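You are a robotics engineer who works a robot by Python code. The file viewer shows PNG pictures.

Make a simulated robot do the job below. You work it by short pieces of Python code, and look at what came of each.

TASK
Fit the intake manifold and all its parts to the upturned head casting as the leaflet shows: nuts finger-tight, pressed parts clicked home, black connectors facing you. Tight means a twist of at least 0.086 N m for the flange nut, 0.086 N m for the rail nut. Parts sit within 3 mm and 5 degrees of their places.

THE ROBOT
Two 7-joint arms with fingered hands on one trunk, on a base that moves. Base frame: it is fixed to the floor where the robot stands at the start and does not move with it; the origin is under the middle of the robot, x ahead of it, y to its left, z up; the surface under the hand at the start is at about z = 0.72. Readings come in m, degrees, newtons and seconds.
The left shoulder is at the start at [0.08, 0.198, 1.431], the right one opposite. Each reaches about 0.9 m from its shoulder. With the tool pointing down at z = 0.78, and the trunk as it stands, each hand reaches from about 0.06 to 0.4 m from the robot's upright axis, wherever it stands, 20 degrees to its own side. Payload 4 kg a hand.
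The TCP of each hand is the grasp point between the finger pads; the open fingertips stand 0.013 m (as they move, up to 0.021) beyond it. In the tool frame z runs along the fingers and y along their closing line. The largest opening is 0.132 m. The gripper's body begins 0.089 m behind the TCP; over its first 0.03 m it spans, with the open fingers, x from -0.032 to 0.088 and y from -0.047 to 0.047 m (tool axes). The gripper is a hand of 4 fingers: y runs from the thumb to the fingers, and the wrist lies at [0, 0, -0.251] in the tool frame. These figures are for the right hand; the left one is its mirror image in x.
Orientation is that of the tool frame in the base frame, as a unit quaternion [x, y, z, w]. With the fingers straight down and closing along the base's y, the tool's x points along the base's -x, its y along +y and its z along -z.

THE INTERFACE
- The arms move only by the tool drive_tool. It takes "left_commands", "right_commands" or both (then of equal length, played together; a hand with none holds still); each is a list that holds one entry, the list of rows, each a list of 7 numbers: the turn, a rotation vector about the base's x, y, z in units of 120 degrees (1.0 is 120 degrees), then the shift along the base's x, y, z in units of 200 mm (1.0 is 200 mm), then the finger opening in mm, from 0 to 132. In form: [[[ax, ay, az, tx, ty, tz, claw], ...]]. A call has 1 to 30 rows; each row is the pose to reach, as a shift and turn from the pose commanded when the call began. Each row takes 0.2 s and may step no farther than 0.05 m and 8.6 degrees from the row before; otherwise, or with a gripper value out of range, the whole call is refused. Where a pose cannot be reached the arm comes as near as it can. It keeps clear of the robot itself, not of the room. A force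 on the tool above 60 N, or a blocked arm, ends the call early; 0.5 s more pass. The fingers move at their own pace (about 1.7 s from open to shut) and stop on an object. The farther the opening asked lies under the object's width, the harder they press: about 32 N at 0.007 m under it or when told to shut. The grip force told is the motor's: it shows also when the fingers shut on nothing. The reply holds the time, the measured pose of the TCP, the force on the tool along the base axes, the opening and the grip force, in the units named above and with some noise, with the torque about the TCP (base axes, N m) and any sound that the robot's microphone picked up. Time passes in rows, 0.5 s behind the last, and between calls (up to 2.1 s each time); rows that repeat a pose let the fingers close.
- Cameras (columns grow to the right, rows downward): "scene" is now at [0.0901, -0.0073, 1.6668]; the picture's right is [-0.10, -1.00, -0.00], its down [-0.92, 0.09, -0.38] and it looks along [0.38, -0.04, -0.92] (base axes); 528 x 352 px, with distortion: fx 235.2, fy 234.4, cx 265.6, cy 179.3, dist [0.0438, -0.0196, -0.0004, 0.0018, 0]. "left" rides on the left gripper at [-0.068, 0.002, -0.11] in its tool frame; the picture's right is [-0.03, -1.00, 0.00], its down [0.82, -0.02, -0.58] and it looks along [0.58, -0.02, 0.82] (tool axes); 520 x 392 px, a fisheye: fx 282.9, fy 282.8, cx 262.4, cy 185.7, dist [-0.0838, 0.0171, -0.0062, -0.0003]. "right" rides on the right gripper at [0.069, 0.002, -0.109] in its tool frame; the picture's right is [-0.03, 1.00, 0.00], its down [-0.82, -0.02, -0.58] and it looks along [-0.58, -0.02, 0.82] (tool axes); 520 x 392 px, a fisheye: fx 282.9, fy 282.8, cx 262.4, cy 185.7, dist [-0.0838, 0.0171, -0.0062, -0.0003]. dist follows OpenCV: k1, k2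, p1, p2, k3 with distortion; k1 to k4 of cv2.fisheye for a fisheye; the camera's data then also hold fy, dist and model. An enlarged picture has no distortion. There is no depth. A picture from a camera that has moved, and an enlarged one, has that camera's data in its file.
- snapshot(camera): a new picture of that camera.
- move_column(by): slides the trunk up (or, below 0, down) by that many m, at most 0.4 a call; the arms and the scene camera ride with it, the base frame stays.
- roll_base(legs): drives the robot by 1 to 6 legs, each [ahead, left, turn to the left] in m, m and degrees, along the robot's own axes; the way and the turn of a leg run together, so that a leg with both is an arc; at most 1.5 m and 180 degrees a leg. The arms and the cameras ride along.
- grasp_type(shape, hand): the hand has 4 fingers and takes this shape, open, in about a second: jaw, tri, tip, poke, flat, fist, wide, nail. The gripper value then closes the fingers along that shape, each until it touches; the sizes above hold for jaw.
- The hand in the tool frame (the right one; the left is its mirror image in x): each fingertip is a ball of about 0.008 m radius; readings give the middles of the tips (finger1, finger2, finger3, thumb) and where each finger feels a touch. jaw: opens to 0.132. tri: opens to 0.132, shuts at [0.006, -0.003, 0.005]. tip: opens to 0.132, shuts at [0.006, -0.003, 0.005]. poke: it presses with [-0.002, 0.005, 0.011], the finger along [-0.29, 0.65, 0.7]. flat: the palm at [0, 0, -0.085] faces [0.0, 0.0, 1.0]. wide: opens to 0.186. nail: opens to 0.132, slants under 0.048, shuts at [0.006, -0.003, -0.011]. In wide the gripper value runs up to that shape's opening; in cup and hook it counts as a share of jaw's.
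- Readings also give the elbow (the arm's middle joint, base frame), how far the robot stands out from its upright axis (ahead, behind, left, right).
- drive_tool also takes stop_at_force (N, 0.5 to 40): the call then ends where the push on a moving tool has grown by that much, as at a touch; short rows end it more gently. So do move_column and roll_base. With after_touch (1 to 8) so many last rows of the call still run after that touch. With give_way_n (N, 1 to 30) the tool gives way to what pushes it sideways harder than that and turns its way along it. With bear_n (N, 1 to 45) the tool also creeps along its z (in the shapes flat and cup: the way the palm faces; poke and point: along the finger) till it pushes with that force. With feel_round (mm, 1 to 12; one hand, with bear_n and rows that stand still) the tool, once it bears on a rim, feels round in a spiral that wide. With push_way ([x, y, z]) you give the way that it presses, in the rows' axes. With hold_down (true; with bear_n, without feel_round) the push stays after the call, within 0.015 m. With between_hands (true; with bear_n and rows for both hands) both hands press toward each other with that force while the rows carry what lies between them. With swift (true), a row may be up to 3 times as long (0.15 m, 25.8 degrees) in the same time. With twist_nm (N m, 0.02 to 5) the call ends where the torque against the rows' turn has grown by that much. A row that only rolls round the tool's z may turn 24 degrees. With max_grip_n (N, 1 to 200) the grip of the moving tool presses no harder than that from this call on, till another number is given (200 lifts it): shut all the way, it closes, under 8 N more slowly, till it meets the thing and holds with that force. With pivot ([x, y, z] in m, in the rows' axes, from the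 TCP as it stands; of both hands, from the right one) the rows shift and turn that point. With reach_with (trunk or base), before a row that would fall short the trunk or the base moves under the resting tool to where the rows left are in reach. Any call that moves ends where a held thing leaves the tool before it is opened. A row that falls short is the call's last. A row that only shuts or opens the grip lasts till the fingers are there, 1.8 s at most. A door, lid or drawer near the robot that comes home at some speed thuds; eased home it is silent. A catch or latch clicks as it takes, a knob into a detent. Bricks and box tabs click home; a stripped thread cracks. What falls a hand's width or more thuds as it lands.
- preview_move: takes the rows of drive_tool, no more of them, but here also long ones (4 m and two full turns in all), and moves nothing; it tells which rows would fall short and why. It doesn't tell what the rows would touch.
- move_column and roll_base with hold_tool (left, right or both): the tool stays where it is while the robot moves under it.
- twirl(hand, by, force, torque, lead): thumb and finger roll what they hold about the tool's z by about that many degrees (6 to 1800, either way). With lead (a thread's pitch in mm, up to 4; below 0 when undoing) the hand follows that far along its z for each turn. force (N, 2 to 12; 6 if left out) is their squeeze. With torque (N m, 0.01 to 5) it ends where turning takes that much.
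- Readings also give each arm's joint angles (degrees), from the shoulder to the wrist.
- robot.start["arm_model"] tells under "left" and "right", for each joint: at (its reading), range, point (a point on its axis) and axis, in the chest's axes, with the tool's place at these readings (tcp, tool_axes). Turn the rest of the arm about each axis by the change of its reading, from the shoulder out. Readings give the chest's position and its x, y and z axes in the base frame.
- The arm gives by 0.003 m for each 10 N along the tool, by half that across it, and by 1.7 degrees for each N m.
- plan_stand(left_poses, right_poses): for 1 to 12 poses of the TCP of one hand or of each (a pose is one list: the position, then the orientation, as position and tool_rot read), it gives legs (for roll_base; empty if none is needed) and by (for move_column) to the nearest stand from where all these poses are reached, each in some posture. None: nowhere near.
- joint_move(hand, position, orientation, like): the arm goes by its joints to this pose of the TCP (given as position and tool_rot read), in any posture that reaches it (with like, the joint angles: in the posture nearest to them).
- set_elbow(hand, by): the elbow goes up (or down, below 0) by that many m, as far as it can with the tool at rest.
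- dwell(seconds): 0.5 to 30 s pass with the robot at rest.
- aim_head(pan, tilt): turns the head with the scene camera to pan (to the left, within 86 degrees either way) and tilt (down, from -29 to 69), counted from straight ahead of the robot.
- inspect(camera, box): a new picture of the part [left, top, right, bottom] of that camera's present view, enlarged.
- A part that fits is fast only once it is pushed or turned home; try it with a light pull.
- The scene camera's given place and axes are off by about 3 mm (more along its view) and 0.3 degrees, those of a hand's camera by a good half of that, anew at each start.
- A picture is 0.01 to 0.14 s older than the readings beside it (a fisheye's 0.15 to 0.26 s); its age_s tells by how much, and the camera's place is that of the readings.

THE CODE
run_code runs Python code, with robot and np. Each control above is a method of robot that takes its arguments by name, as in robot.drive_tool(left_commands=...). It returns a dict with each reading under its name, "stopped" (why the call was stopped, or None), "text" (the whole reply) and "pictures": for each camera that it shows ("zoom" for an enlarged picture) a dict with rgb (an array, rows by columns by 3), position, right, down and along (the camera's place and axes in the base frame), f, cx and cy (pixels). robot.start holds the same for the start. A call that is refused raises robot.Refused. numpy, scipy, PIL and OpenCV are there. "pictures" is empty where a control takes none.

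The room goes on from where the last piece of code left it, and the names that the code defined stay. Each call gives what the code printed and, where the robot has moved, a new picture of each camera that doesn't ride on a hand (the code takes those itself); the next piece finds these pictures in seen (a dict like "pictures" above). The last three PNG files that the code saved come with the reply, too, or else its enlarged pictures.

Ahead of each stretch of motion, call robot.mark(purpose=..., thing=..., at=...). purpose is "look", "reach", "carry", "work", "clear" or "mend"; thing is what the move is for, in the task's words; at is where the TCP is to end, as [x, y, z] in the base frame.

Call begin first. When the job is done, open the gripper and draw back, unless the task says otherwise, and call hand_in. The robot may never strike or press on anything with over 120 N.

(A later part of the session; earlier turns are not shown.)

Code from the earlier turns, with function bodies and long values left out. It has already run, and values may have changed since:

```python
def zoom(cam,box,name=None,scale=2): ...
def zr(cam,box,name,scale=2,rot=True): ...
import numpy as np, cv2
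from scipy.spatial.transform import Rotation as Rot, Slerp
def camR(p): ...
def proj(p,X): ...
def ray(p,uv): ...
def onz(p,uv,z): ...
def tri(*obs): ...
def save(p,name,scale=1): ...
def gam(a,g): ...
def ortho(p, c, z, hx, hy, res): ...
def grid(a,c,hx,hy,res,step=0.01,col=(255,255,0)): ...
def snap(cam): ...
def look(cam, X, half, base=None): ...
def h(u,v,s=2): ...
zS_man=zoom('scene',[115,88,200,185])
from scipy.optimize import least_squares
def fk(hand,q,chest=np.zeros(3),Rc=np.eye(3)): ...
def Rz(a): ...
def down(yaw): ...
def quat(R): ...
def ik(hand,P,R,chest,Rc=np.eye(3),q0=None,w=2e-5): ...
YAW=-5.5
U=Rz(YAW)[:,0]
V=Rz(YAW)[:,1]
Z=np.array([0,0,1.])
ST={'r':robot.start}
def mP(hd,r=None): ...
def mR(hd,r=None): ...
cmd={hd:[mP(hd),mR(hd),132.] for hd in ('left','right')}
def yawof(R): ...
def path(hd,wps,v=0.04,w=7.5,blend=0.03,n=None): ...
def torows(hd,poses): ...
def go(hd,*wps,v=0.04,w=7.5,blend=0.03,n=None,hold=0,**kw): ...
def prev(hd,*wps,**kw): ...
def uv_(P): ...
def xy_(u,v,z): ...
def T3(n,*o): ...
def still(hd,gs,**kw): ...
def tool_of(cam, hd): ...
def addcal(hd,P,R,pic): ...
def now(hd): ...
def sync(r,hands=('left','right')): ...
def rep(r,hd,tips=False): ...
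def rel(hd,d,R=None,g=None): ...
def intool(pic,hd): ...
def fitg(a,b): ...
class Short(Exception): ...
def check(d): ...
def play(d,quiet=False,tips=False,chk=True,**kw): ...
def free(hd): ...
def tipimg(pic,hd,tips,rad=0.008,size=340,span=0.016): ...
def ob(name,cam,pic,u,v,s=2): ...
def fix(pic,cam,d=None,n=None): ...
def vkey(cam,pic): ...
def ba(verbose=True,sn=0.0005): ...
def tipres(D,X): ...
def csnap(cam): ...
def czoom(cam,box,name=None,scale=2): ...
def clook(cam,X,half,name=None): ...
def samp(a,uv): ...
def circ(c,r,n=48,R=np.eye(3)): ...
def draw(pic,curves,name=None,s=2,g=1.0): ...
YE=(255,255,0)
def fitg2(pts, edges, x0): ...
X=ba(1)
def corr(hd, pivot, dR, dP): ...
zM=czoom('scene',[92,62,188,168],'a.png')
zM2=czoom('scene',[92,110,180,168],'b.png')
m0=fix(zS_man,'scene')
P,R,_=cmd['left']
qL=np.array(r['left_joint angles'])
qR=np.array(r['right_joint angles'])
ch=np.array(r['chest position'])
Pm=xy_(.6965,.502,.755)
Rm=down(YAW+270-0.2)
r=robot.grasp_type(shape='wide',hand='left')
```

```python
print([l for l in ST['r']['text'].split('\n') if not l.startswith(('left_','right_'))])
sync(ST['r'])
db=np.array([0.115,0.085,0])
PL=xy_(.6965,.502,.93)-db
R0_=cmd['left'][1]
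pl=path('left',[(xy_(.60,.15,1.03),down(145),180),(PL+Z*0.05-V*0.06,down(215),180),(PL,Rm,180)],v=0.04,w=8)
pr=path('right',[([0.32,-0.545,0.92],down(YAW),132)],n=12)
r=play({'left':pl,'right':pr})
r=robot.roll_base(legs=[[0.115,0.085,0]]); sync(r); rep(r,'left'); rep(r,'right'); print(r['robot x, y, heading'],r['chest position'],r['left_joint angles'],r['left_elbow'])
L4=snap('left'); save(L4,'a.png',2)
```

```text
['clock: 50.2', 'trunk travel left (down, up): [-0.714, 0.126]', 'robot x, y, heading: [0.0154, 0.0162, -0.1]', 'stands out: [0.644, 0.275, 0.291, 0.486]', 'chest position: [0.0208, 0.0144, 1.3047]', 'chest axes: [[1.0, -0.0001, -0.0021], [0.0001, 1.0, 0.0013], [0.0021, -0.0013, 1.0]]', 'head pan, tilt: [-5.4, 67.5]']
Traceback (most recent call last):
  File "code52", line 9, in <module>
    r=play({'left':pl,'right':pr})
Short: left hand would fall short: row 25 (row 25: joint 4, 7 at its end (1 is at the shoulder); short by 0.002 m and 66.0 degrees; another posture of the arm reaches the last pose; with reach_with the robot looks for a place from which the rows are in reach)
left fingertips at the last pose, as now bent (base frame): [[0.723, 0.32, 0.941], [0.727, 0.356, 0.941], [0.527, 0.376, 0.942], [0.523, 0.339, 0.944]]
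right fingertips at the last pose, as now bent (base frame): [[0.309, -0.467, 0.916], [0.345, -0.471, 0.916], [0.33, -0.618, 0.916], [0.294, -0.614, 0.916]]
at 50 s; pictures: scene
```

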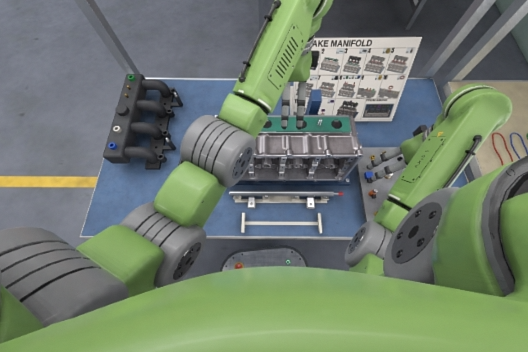

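```python
lib8=r'''
def torows(hd,poses):
    P0,R0_,_=cmd[hd]; out=[]; last=np.zeros(3)
    for P,R,g in poses:
        w=np.degrees(Rot.from_matrix(R@R0_.T).as_rotvec()); n=np.linalg.norm(w)
        if n>1e-6:
            w2=w*(1-360/n)
            if np.linalg.norm(w2-last)<np.linalg.norm(w-last): w=w2
        last=w; out.append([*(w/120).tolist(),*((P-P0)/0.2).tolist(),float(g)])
    return out
'''
open('lib8.py','w').write(lib8); exec(lib8)
r=play({'left':pl,'right':pr})
r=robot.roll_base(legs=[[0.115,0.085,0]]); sync(r); rep(r,'left'); rep(r,'right'); print(r['robot x, y, heading'],r['chest position'],r['left_joint angles'],r['left_elbow'])
L4=snap('left'); save(L4,'a.png',2)
```

```text
L t56.2 [0.6249 0.3504 0.9282] uv [0.5885 0.4087] yaw -95.8 tilt [-0.2  0.3] F [0.3, -0.2, -0.6] M [0.01, 0.0, -0.01] op 0.1799 gf 0.2
R t56.2 [ 0.3189 -0.5441  0.9202] uv [ 0.3695 -0.5111] yaw -5.5 tilt [-0. -0.] F [-0.4, 0.4, -0.4] M [-0.02, 0.0, 0.01] op 0.1319 gf 0.0
L t58.1 [0.7443 0.4372 0.9286] uv [0.699  0.5065] yaw -95.9 tilt [0.1 0.1] F [0.0, -0.2, -0.6] M [0.04, -0.02, 0.02] op 0.1799 gf 0.0
R t58.1 [ 0.4352 -0.4578  0.9208] uv [ 0.4771 -0.414 ] yaw -5.7 tilt [-0.1  0.1] F [0.3, 0.4, 0.3] M [-0.01, 0.01, 0.04] op 0.1319 gf 0.1
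[0.1349, 0.1033, -0.1] [0.1398, 0.1025, 1.3075] [14.6, 28.2, 32.0, 50.7, 123.4, 143.4, 103.2] [0.4475, 0.3581, 1.104]
at 58 s; pictures: scene, a.png
```

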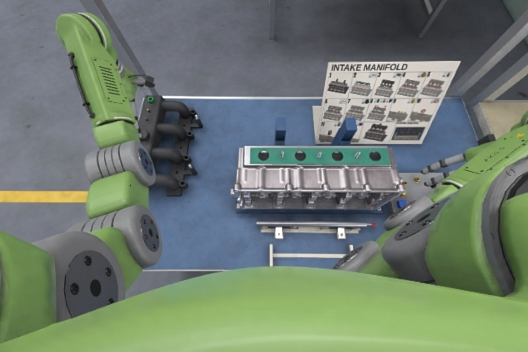

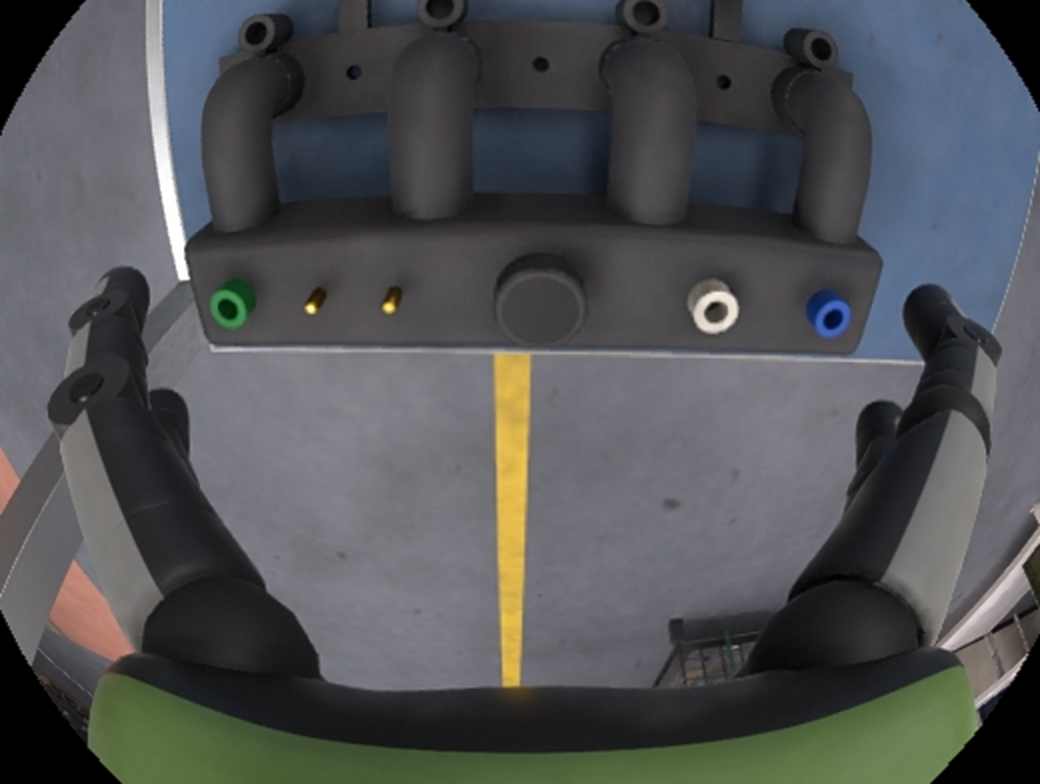

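```python
zMa=czoom('left',[95,0,275,180],'a.png'); zMb=czoom('left',[265,0,445,180],'b.png')
sC=czoom('scene',[235,110,400,200],'c.png')
```

```text
at 58 s; pictures: a.png, b.png, c.png
```

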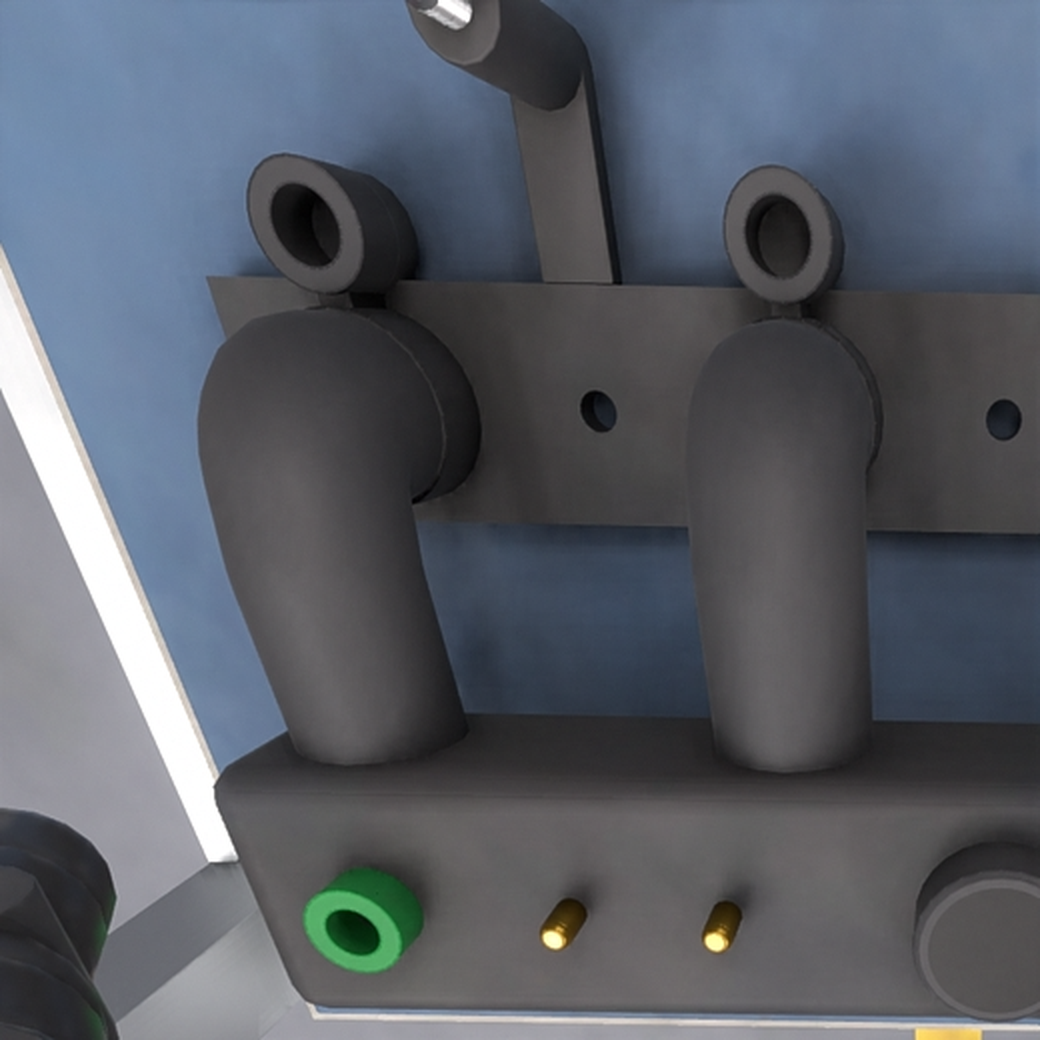

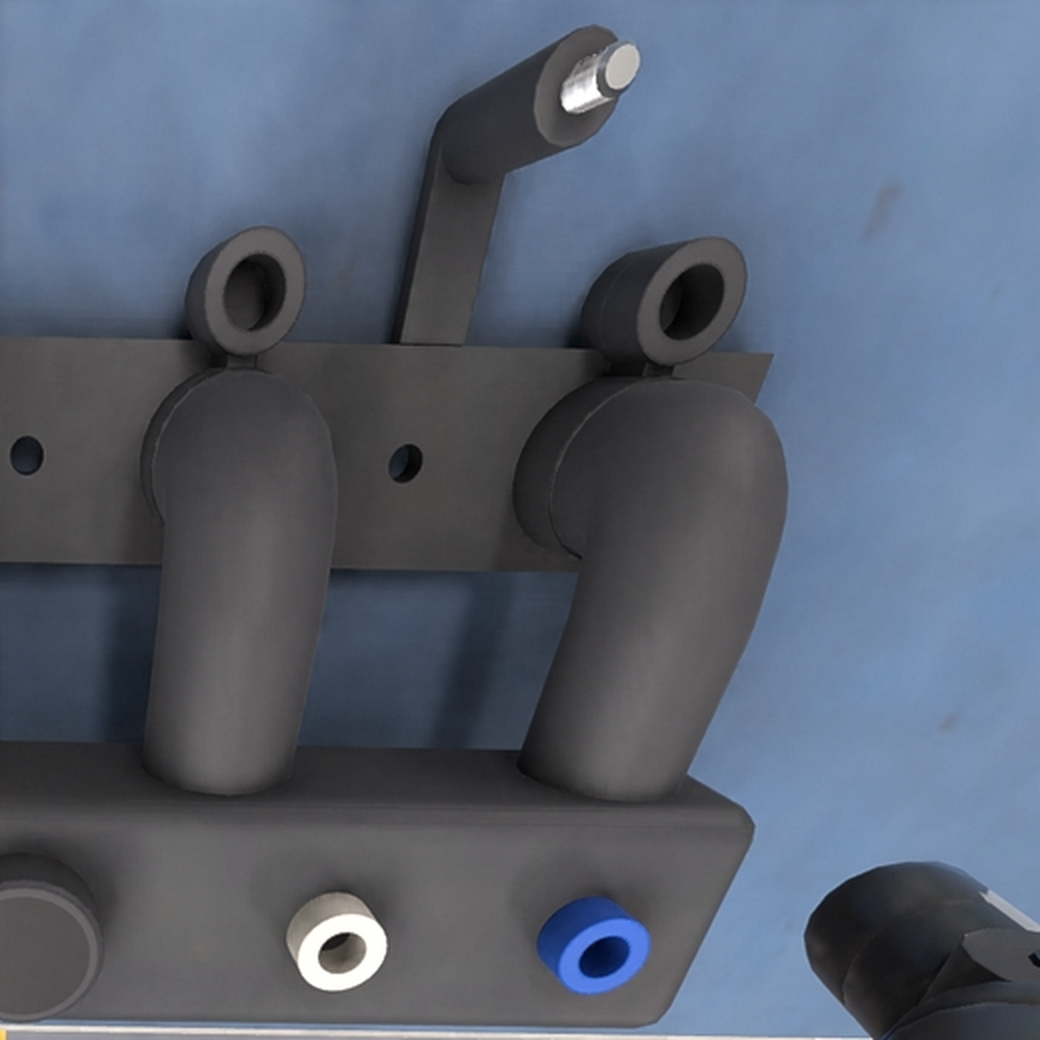

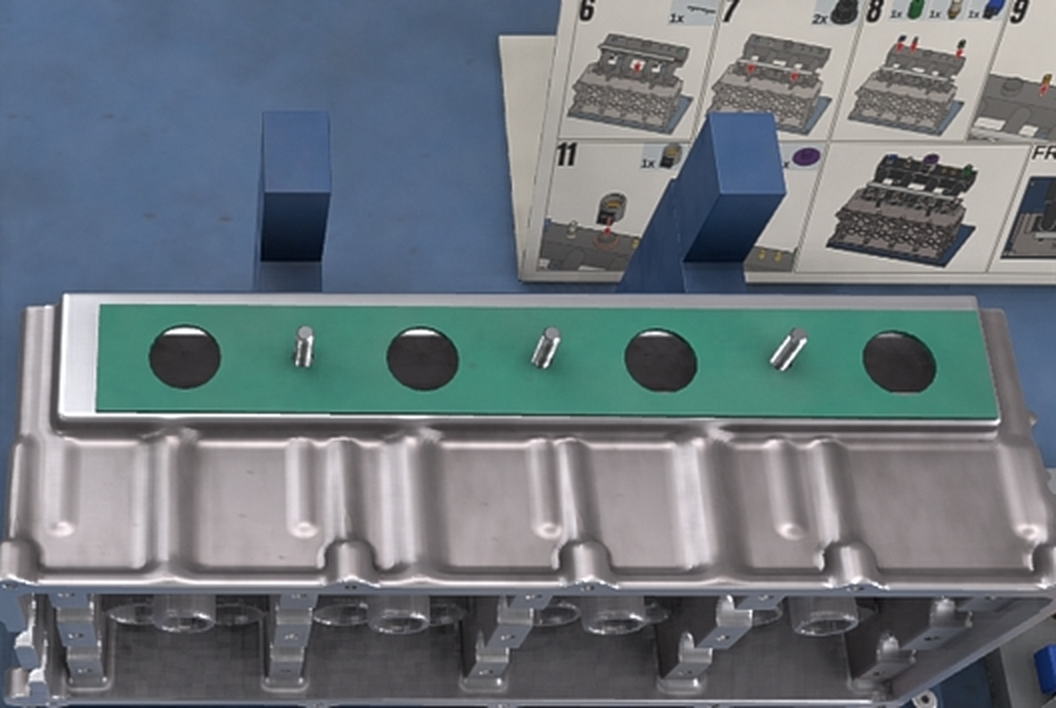

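```python
for n,p in (('studL',(305,332)),('studM',(552,333)),('studR',(799,334))): print(n,uv_(onz(sC,h(*p),.957)),uv_(X[n]))
zMr=fix(zM['raw'],'scene'); m0=fix(zS_man,'scene')
MP={}
for n,pic,p,b in [('hA',zMa,(598,411),(665,253)),('hB',zMa,(1003,419),(636,390)),('hC',zMb,(405,463),(604,540)),('green',zMa,(353,932),(442,75)),('pin1',zMa,(555,939),(422,138)),('pin2',zMa,(716,941),(407,191)),('spigot',zMb,(22,953),(379,285)),('white',zMb,(342,953),(343,414)),('blue',zMb,(603,957),(312,524)),
 ('seat4',zMa,(305,224),(719,164)),('seat3',zMa,(778,235),(693,298)),('seat2',zMb,(254,292),(664,442)),('seat1',zMb,(692,301),(632,600)),('post1',zMb,(623,66),(674,481)),('post1base',zMb,(577,88),(684,493)),('flangeC',zMb,(773,353),(630,680))]:
    MP[n]=T3(n,(pic,h(*p)),(zMr,h(*b)))
```

```text
studL [0.5414 0.0703 0.957 ] [0.5413 0.0701 0.9575]
studM [ 0.5408 -0.0376  0.957 ] [ 0.541  -0.0375  0.9572]
studR [ 0.5403 -0.1454  0.957 ] [ 0.5407 -0.1448  0.957 ]
hA [0.8398 0.3785 0.714 ] uv [0.7997 0.4573 0.714 ] [0.3, 0.3]
hB [0.7325 0.3886 0.7151] uv [0.6919 0.4571 0.7151] [0.39, 0.39]
hC [0.6254 0.3993 0.715 ] uv [0.5843 0.4574 0.715 ] [0.2, 0.2]
green [0.9025 0.4783 0.8097] uv [0.8525 0.5626 0.8097] [0.62, 0.62]
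pin1 [0.8521 0.4834 0.811 ] uv [0.8019 0.5628 0.811 ] [0.71, 0.71]
pin2 [0.8123 0.4871 0.811 ] uv [0.7619 0.5627 0.811 ] [0.72, 0.72]
spigot [0.7423 0.4925 0.8138] uv [0.6917 0.5614 0.8138] [1.07, 1.07]
white [0.6577 0.5014 0.8107] uv [0.6066 0.5622 0.8107] [0.51, 0.51]
blue [0.5885 0.5079 0.8106] uv [0.5371 0.562  0.8106] [0.7, 0.7]
seat4 [0.8884 0.3376 0.7373] uv [0.852  0.4212 0.7373] [0.07, 0.07]
seat3 [0.7819 0.3479 0.7369] uv [0.745  0.4212 0.7369] [0.18, 0.18]
seat2 [0.6758 0.3582 0.7374] uv [0.6383 0.4214 0.7374] [0.28, 0.28]
seat1 [0.5692 0.3686 0.7376] uv [0.5313 0.4215 0.7376] [0.03, 0.03]
post1 [0.618  0.3315 0.7799] uv [0.5834 0.3892 0.7799] [0.35, 0.35]
post1base [0.6195 0.3318 0.7653] uv [0.5848 0.3896 0.7653] [0.39, 0.39]
flangeC [0.5307 0.3796 0.7127] uv [0.4919 0.4287 0.7127] [2.25, 2.25]
at 58 s; pictures: none, as the robot has not moved
```

```python
def cylfit(obs,axis,x0):
    e1=np.cross(axis,Z); e1/=np.linalg.norm(e1)
    def res(x):
        c=e1*x[0]+Z*x[1]; out=[]
        for p,uv in obs:
            o,d=ray(p,h(*uv)); n=np.cross(d,axis); n/=np.linalg.norm(n); out.append(abs((c-o)@n)-x[2])
        return np.array(out)*1000
    s=least_squares(res,x0); print(s.x,np.round(s.fun,1)); return s.x
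cylfit([(zMb,(155,650)),(zMb,(316,650)),(zMr,(500,374)),(zMr,(500,419))],V,[.638,.765,.019])
cylfit([(zMa,(699,650)),(zMa,(869,650)),(zMr,(540,226)),(zMr,(540,267))],V,[.745,.765,.019])
for n,a,b in [('box top near-left',(255,597),None),('box near bottom',(320,645),None),('box near bottom r',(420,645),None)]:
    o,d=ray(zMr,h(*a)); 
    for uu in (.5065,): print(n,uv_(o+d*(uu-o@U)/(d@U)))
print([uv_(onz(zMb,h(*p),.792)) for p in [(400,805),(400,1022),(752,830),(660,1020)]])
print([uv_(onz(zMb,h(*p),.7147)) for p in [(60,338),(60,565),(773,353)]])
o,d=ray(zMr,h(590,680)); q=onz(zMr,h(590,680),.7147); o,d=ray(zMr,h(590,688)); print(uv_(q),uv_(o+d*((q-o)@U)/(d@U)))
```

```text
[0.64   0.7808 0.016 ] [ 3.6  3.3 -3.8 -3.2]
[0.7495 0.7443 0.0225] [  0.6  -0.   11.7 -12.2]
box top near-left [0.5065 0.5993 0.786 ]
box near bottom [0.5065 0.5988 0.7297]
box near bottom r [0.5065 0.5416 0.7297]
[array([0.5934, 0.529 , 0.792 ]), array([0.5759, 0.5962, 0.792 ]), array([0.4983, 0.5341, 0.792 ]), array([0.4979, 0.5941, 0.792 ])]
[array([0.6836, 0.4308, 0.7147]), array([0.6805, 0.4853, 0.7147]), array([0.4919, 0.4307, 0.7147])]
[0.4916 0.4485 0.7147] [0.4916 0.4533 0.7041]
at 58 s; pictures: none, as the robot has not moved
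```

```python
def cylfit(obs,axis,x0):
    e1=np.cross(axis,Z); e1/=np.linalg.norm(e1)
    def res(x):
        c=e1*x[0]+Z*x[1]; out=[]
        for p,uv,sg in obs:
            o,d=ray(p,h(*uv)); n=np.cross(d,axis); n/=np.linalg.norm(n); n*=np.sign(n@e1); out.append((o-c)@n-sg*x[2])
        return np.array(out)*1000
    s=least_squares(res,x0); print(s.x,np.round(s.fun,1)); return s.x
cylfit([(zMb,(155,650),1),(zMb,(316,650),-1),(zMr,(500,374),1),(zMr,(500,419),-1)],V,[.638,.765,.019])
cylfit([(zMa,(699,650),1),(zMa,(869,650),-1),(zMr,(540,226),1),(zMr,(540,267),-1)],V,[.745,.765,.019])
def tube(a0,zc=0.772,r=.019,Rb=.035):
    cs=[]
    for t in np.linspace(0,np.pi/2,5):
        c=xy_(.6919+a0,.4572+Rb*(1-np.cos(t)),zc-Rb+Rb*np.sin(t)); ax=V*np.sin(t)+Z*np.cos(t)
        cs.append(circ(c,r,24,np.stack([U,np.cross(ax,U),ax],1)))
    cs.append(circ(xy_(.6919+a0,.4572+.072,zc),r,24,np.stack([U,Z,V],1))); return cs
cv=[(c,YE) for a0 in (-.1605,-.0535,.0535) for c in tube(a0)]
draw(zMb,cv,'a.png',g=.7); draw(fix(zM2['raw'],'scene'),cv,'b.png',g=.7);
```

```text
[0.64   0.7808 0.016 ] [ 3.6 -3.3 -3.8  3.2]
[0.7421 0.7875 0.0154] [ 4.3 -3.5 -4.4  3.4]
at 58 s; pictures: a.png, b.png
```

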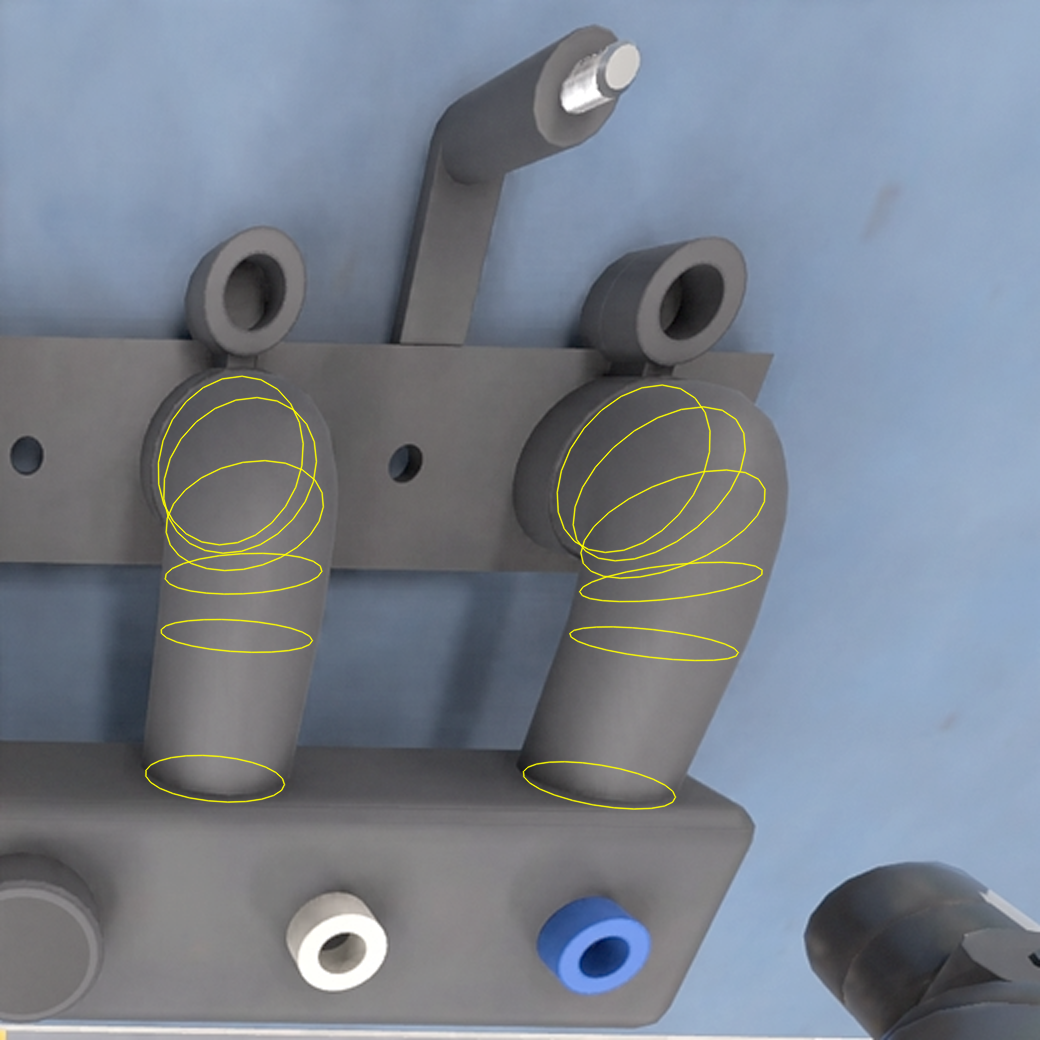

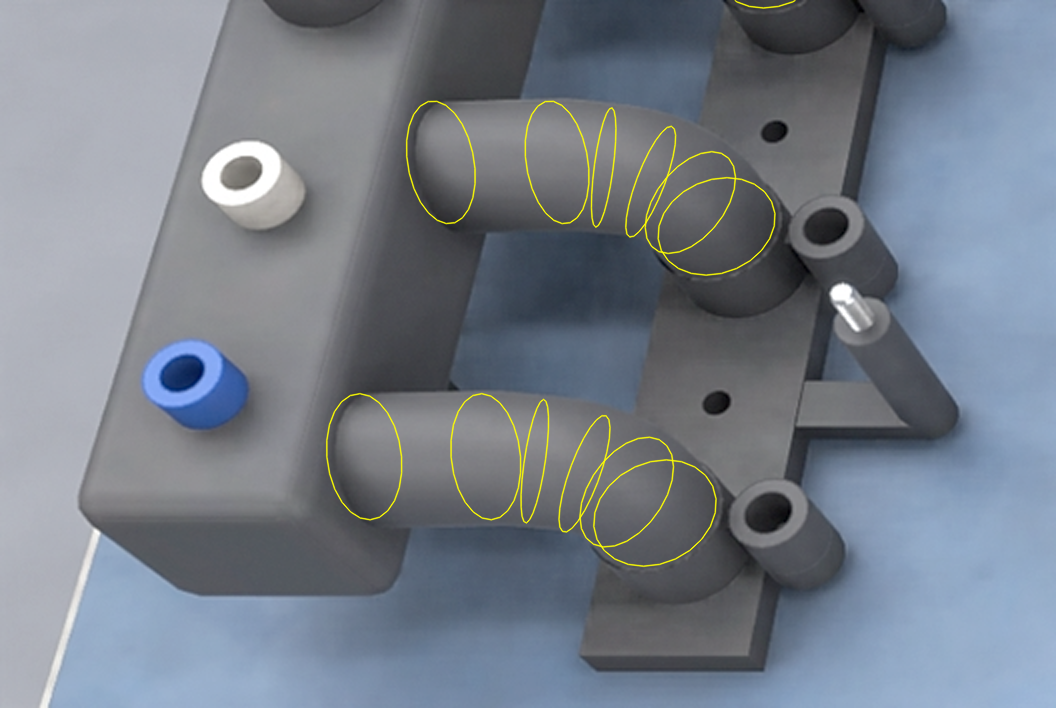

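```python
free('left')
Rm=down(YAW+270+0.05)
Pm=xy_(.6918,.4572+.037,.775)
robot.mark(purpose='reach',thing='intake manifold',at=(Pm-Z*0.02).tolist())
r=go('left',(Pm+Z*0.06,Rm,172),(Pm+Z*0.01,Rm,166),v=0.03,tips=True); print(r['left_joint angles'])
save(snap('left'),'a.png',2)
czoom('scene',[110,90,220,200],'b.png');
```

```text
L t60.5 [0.7346 0.4242 0.7856] uv [0.6905 0.4926] yaw -95.3 tilt [-0.1  0.1] F [0.8, 0.9, 0.7] M [0.02, 0.01, 0.01] op 0.1646 gf 0.0
   tips [[-0.0179, 0.0906, -0.0056], [0.0182, 0.0906, -0.006], [0.0177, -0.0917, -0.0064], [-0.0191, -0.0911, -0.0056]]
[13.5, 31.3, 10.7, 50.1, 143.3, 112.2, 124.6]
at 61 s; pictures: scene, a.png, b.png
```

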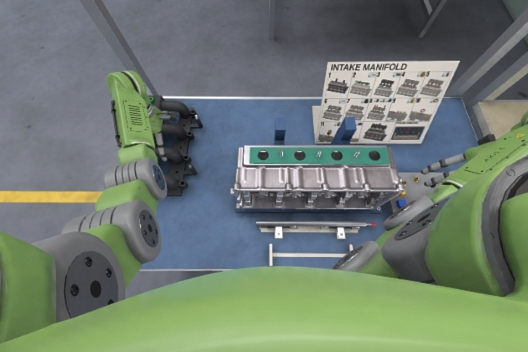

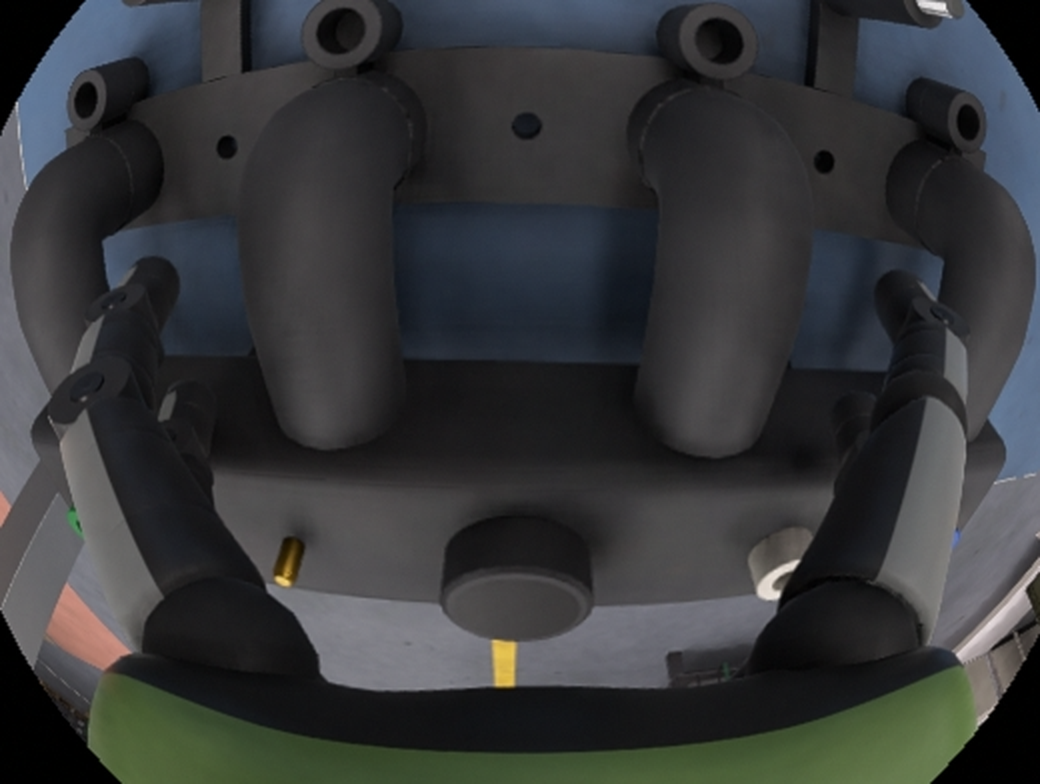

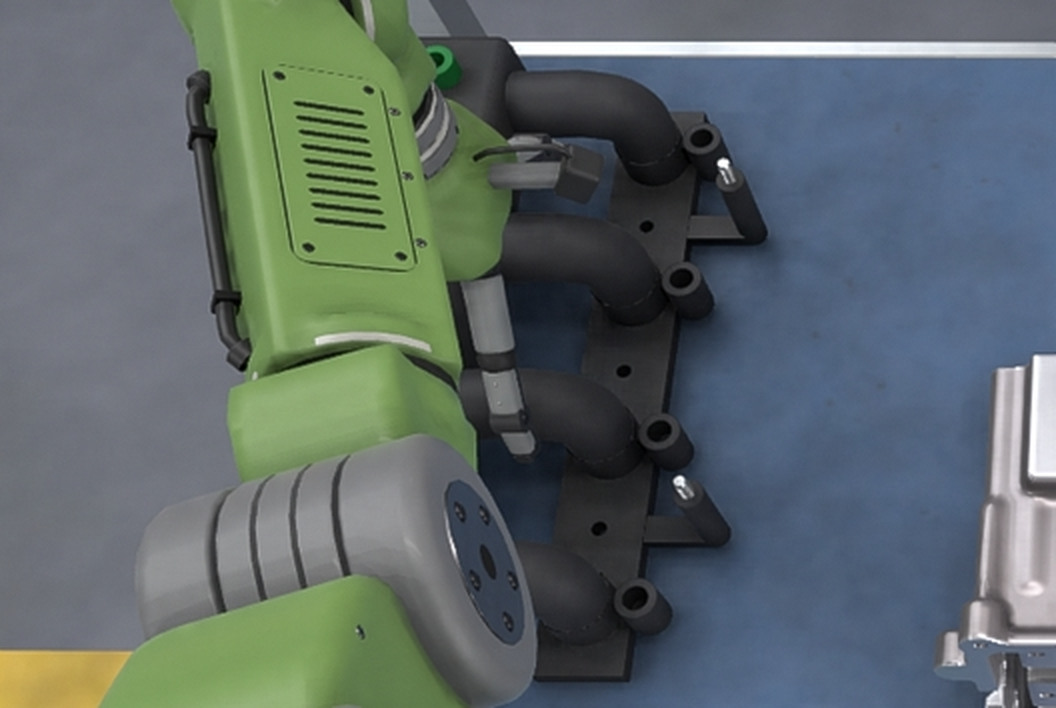

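```python
Pn,_=now('left'); d=xy_(.6918,.4572+.037,.758)-Pn
r=go('left',rel('left',d,None,166),v=0.005,stop_at_force=5,tips=True)
assert not r['stopped']
r=still('left',[110,110,110,110],max_grip_n=200,tips=True)
save(snap('left'),'a.png',2)
```

```text
L t62.4 [0.7372 0.4253 0.7583] uv [0.6931 0.494 ] yaw -95.3 tilt [-0.1  0.2] F [0.7, 0.0, -0.4] M [0.01, 0.01, 0.0] op 0.1646 gf 0.0
   tips [[-0.0179, 0.0906, -0.0056], [0.0182, 0.0906, -0.006], [0.0177, -0.0917, -0.0064], [-0.0191, -0.0911, -0.0056]]
L t64.0 [0.7348 0.4247 0.7591] uv [0.6908 0.4931] yaw -95.4 tilt [-0.1 -0.1] F [-1.2, 0.7, 2.5] M [-0.06, 0.03, -0.01] op 0.1447 gf 31.9
   tips [[-0.0182, 0.0792, 0.001], [0.0182, 0.0787, 0.001], [0.018, -0.0789, 0.0014], [-0.0191, -0.0788, 0.0023]]
   | left_mean force: [-0.86, 0.11, 1.96] | left_touch: [[-0.0171, 0.0747, -0.0087], [0.0177, 0.0747, -0.0104], [0.0184, -0.0746, -0.0092], [-0.0194, -0.0736, -0.0081]]
at 64 s; pictures: scene, a.png
```

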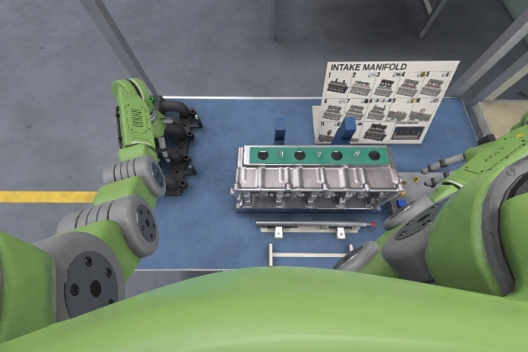

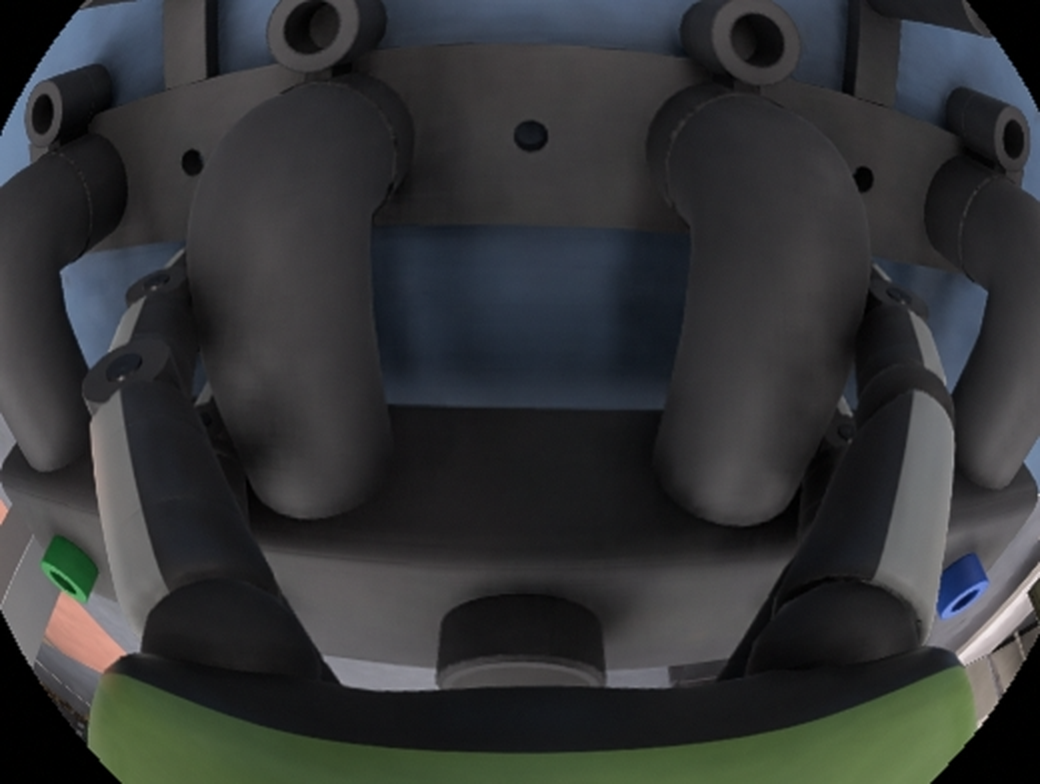

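```python
robot.mark(purpose='carry',thing='intake manifold',at=xy_(.541+.036,-.0375,.987).tolist())
A0=czoom('left',[70,30,200,130]); B0=czoom('left',[200,20,330,120]); C0=czoom('left',[390,40,500,130])
r=go('left',rel('left',Z*0.03),v=0.01,hold=2,tips=True)
save(snap('left'),'a.png',2)
czoom('scene',[110,90,220,200],'b.png');
```

```text
L t66.0 [0.7365 0.4249 0.7884] uv [0.6924 0.4935] yaw -95.3 tilt [-0.2 -0.2] F [0.5, 0.2, -13.7] M [-0.4, 0.02, -0.03] op 0.1391 gf 31.9
   tips [[-0.0182, 0.0792, 0.001], [0.0178, 0.0807, 0.0014], [0.018, -0.0789, 0.0014], [-0.0192, -0.079, 0.0005]]
   | left_mean force: [-0.11, 0.0, -13.31] | left_touch: [[-0.0184, 0.0739, -0.0092], [0.0183, 0.0741, -0.0094], [0.0176, -0.0739, -0.0086], [-0.0194, -0.0739, -0.0081]]
at 66 s; pictures: scene, a.png, b.png
```

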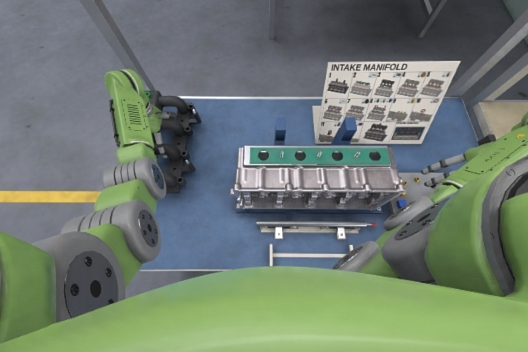

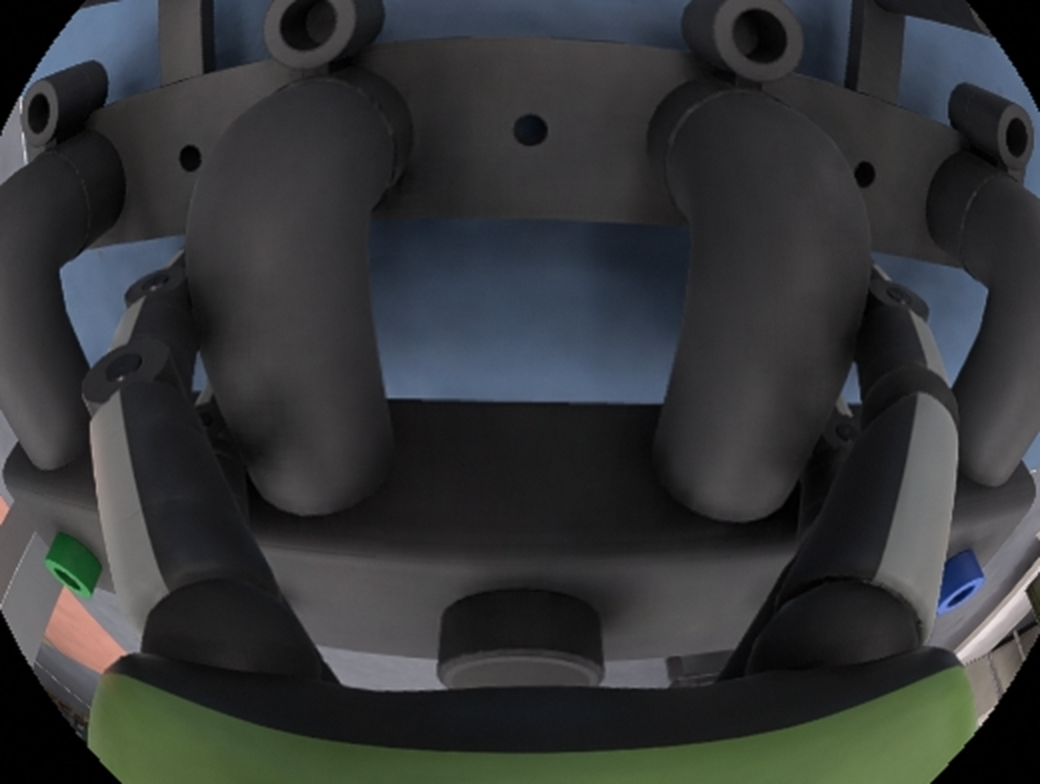

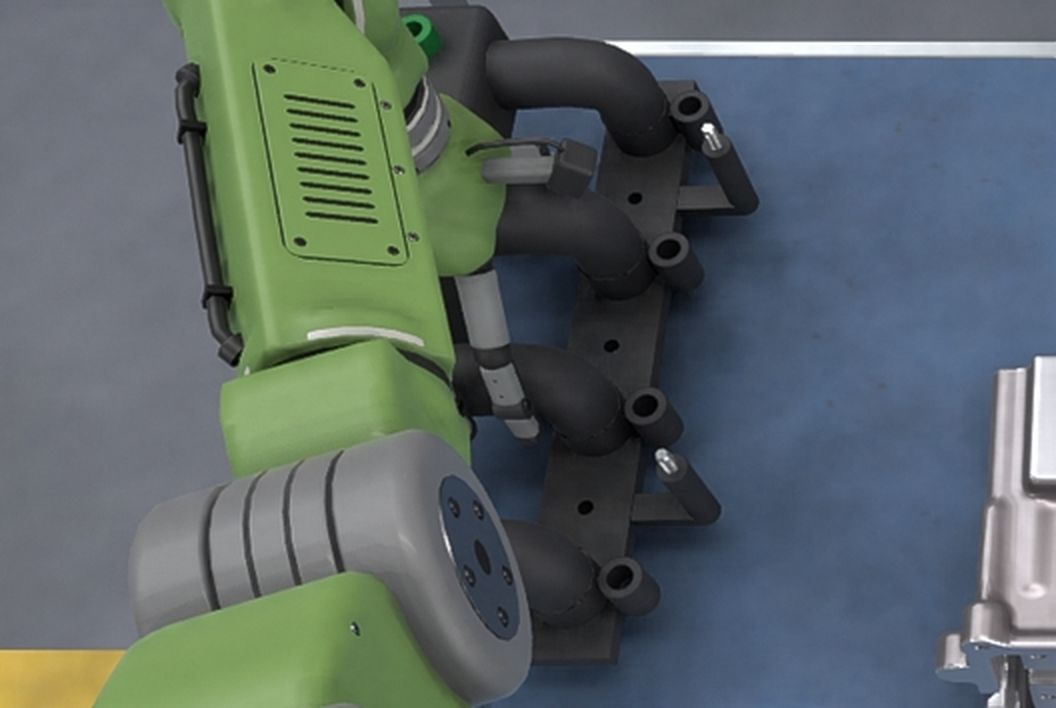

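```python
Rq=down(YAW+180)@Rot.from_euler('y',0,degrees=True).as_matrix()
Rq=Rot.from_rotvec(V*np.radians(-1.5)).as_matrix()@Rq
Ph=xy_(.541+.0375,-.0375,1.026)
w=[(xy_(.69,.47,.95),None),(xy_(.68,.36,1.035),down(243)),(xy_(.63,.10,1.045),down(188)),(Ph+Z*0.012+V*0.02,Rq),(Ph,Rq)]
r=go('left',*w,v=0.033,w=6,blend=0.035,tips=True); print(r['left_joint angles'],r['left_elbow'])
L5=csnap('left'); save(L5,'a.png',2)
A1=czoom('left',[70,30,200,130]); B1=czoom('left',[200,20,330,120]); C1=czoom('left',[390,40,500,130])
sD=czoom('scene',[235,70,410,190],'b.png')
save(np.hstack([gam(p['rgb'],.6) for p in (A1,B1,C1)]),'c.png')
```

```text
L t71.8 [ 0.5713 -0.0955  1.0273] uv [ 0.5778 -0.0403] yaw 174.4 tilt [1.2 0.1] F [0.3, -0.3, -13.9] M [0.05, 0.4, 0.0] op 0.1391 gf 32.4
   tips [[-0.0174, 0.0799, 0.0009], [0.0178, 0.0807, 0.0014], [0.018, -0.0777, 0.0018], [-0.0187, -0.0793, 0.0022]]
   | left_touch: [[-0.018, 0.074, -0.0081], [0.0184, 0.0733, -0.0065], [0.018, -0.0733, -0.0049], [-0.0193, -0.0731, -0.0069]]
[-48.4, 22.9, 61.8, 32.3, 111.3, 156.7, 65.0] [0.37, 0.1231, 1.1746]
at 72 s; pictures: scene, a.png, b.png, c.png
```

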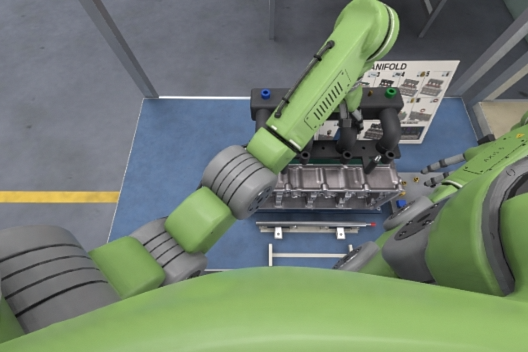

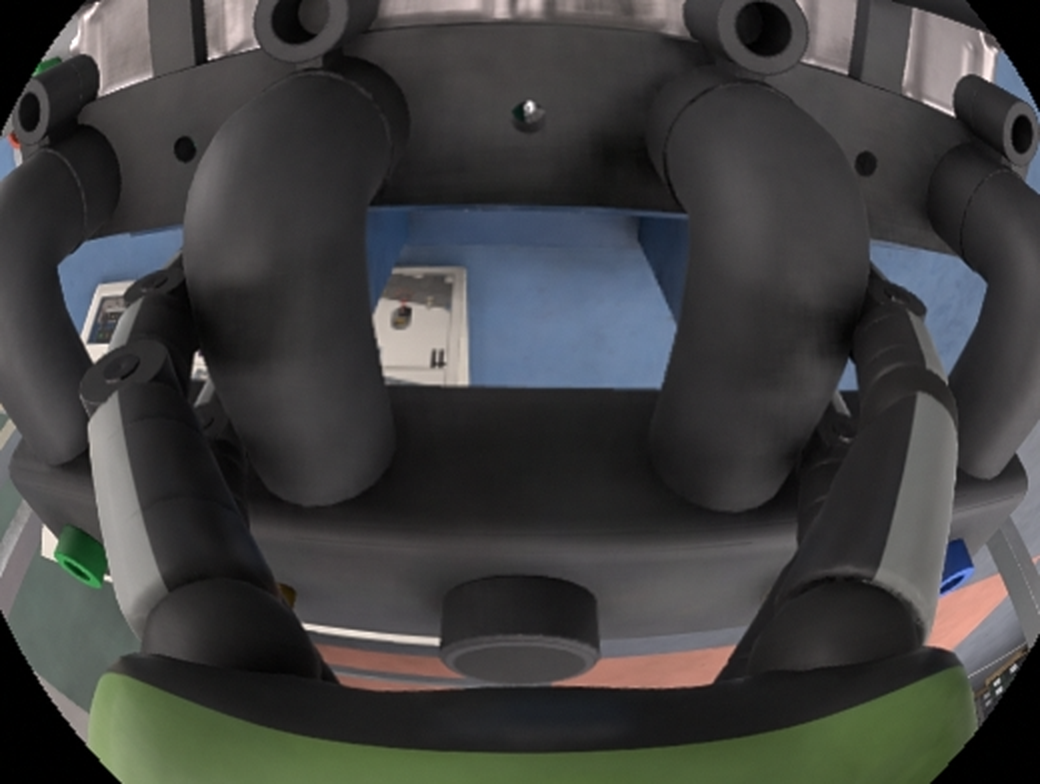

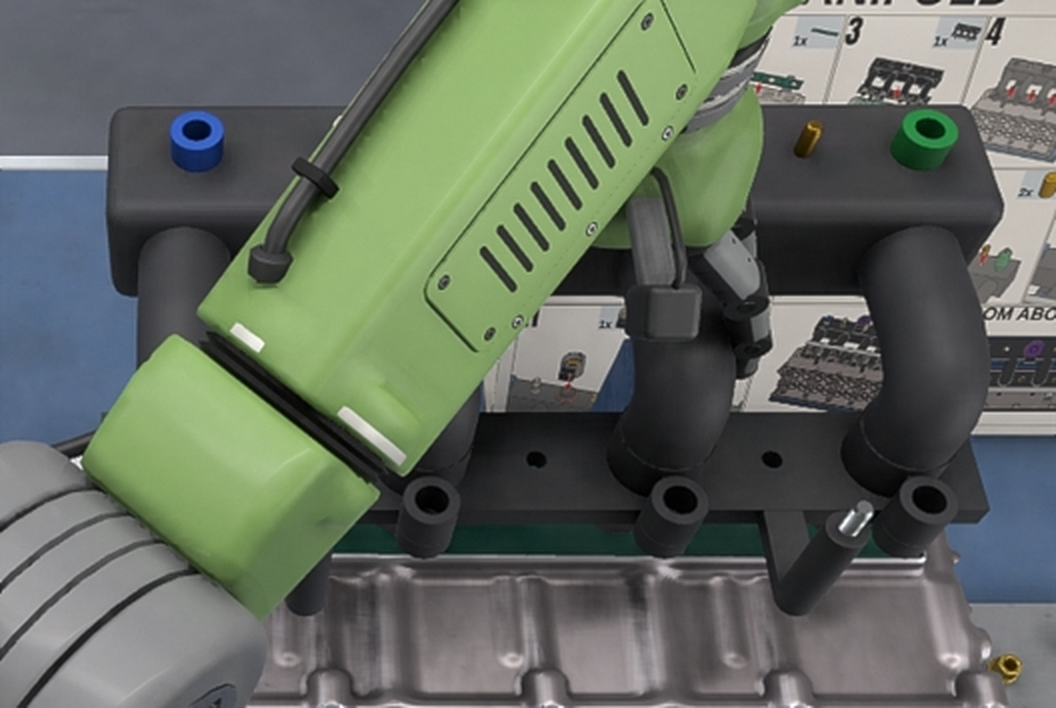

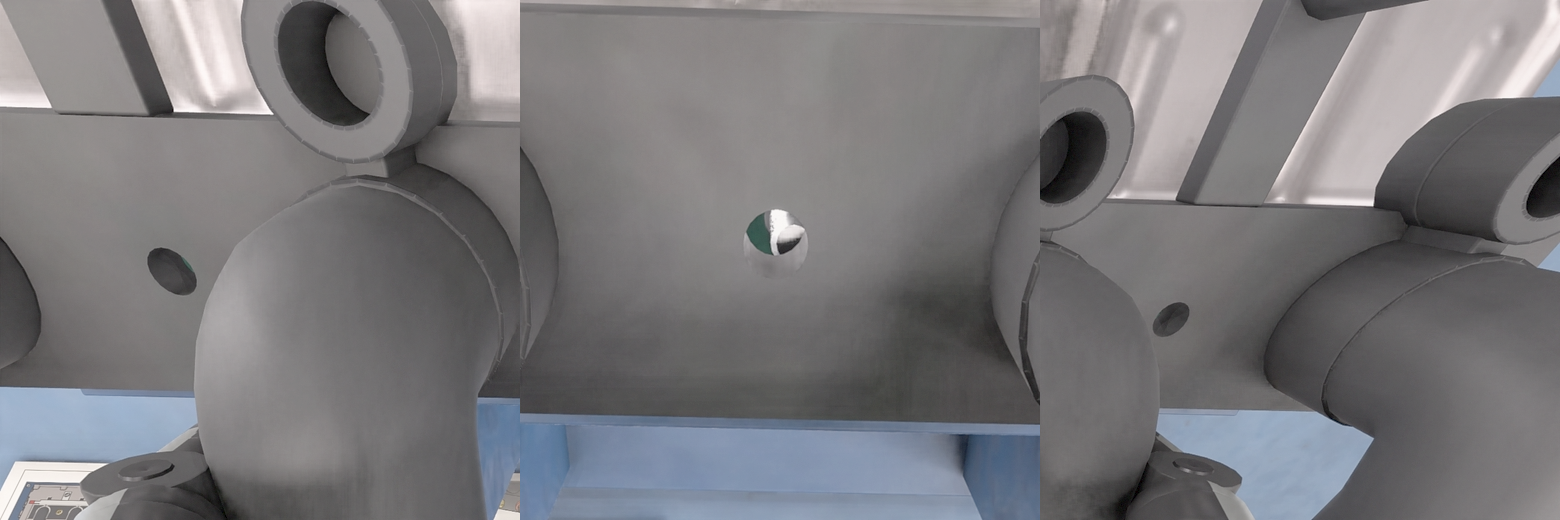

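```python
MM={'hC':(-.1072,0,0),'hB':(0,0,0),'hA':(.1072,0,0),'seat1':(-.1604,-.036,.0226),'seat2':(-.0535,-.036,.0226),'seat3':(.0535,-.036,.0226),'seat4':(.1604,-.036,.0226),
'green':(.1604,.105,.0956),'pin1':(.110,.105,.0963),'pin2':(.070,.105,.0963),'spigot':(0,.105,.0975),'white':(-.085,.105,.0956),'blue':(-.155,.105,.0956),'post1':(-.1072,-.068,.0652),'post2':(.1072,-.068,.0652)}
MM={k:np.array(v) for k,v in MM.items()}
def fitm(obs,x0=np.r_[.535,-.09,.98,0,0,0],model=None):
    model=model or MM
    def res(x):
        R=Rot.from_rotvec(x[3:]).as_matrix()@Rz(YAW-90); out=[]
        for n,p,uv in obs:
            o,d=ray(p,uv); w=x[:3]+R@model[n]-o; out+=list(np.cross(w,d)*1000*(1 if p['position'][2]<1.4 else .5))
        return np.array(out)
    s=least_squares(res,x0); print('res',np.round(np.linalg.norm(s.fun.reshape(-1,3),axis=1),1))
    w=np.degrees(s.x[3:]); print('origin',uv_(s.x[:3]),'rot about U,V,Z',np.round([w@U,w@V,w[2]],2))
    return s.x[:3],Rot.from_rotvec(s.x[3:]).as_matrix()
mt,mRr=fitm([('hA',A1,(172,271.5)),('hB',B1,(776-520,243)),('hC',C1,(1171-1040,319.5)),('seat3',A1,(330,62)),('seat4',L5,h(29,111)),('seat1',L5,h(1021,132)),('green',L5,h(79,572)),('seat2',L5,h(759,26)),
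('hB',sD,h(537,459)),('hA',sD,h(772,459)),('seat2',sD,h(432,497)),('seat3',sD,h(679,497)),('seat4',sD,h(929,497)),('blue',sD,h(196,130)),('green',sD,h(930,128)),('pin1',sD,h(814,127)),('post2',sD,h(864,509))])
print('stud seen',uv_(onz(B1,(789-520,240),.957)))
```

```text
res [0.4 0.5 0.6 1.1 1.2 0.8 1.  1.3 0.8 0.6 1.1 0.9 0.7 1.  0.7 0.8 0.4]
origin [ 0.5357 -0.0409  0.9833] rot about U,V,Z [-0.12  4.84  0.07]
stud seen [ 0.5396 -0.0379  0.957 ]
at 72 s; pictures: none, as the robot has not moved
```

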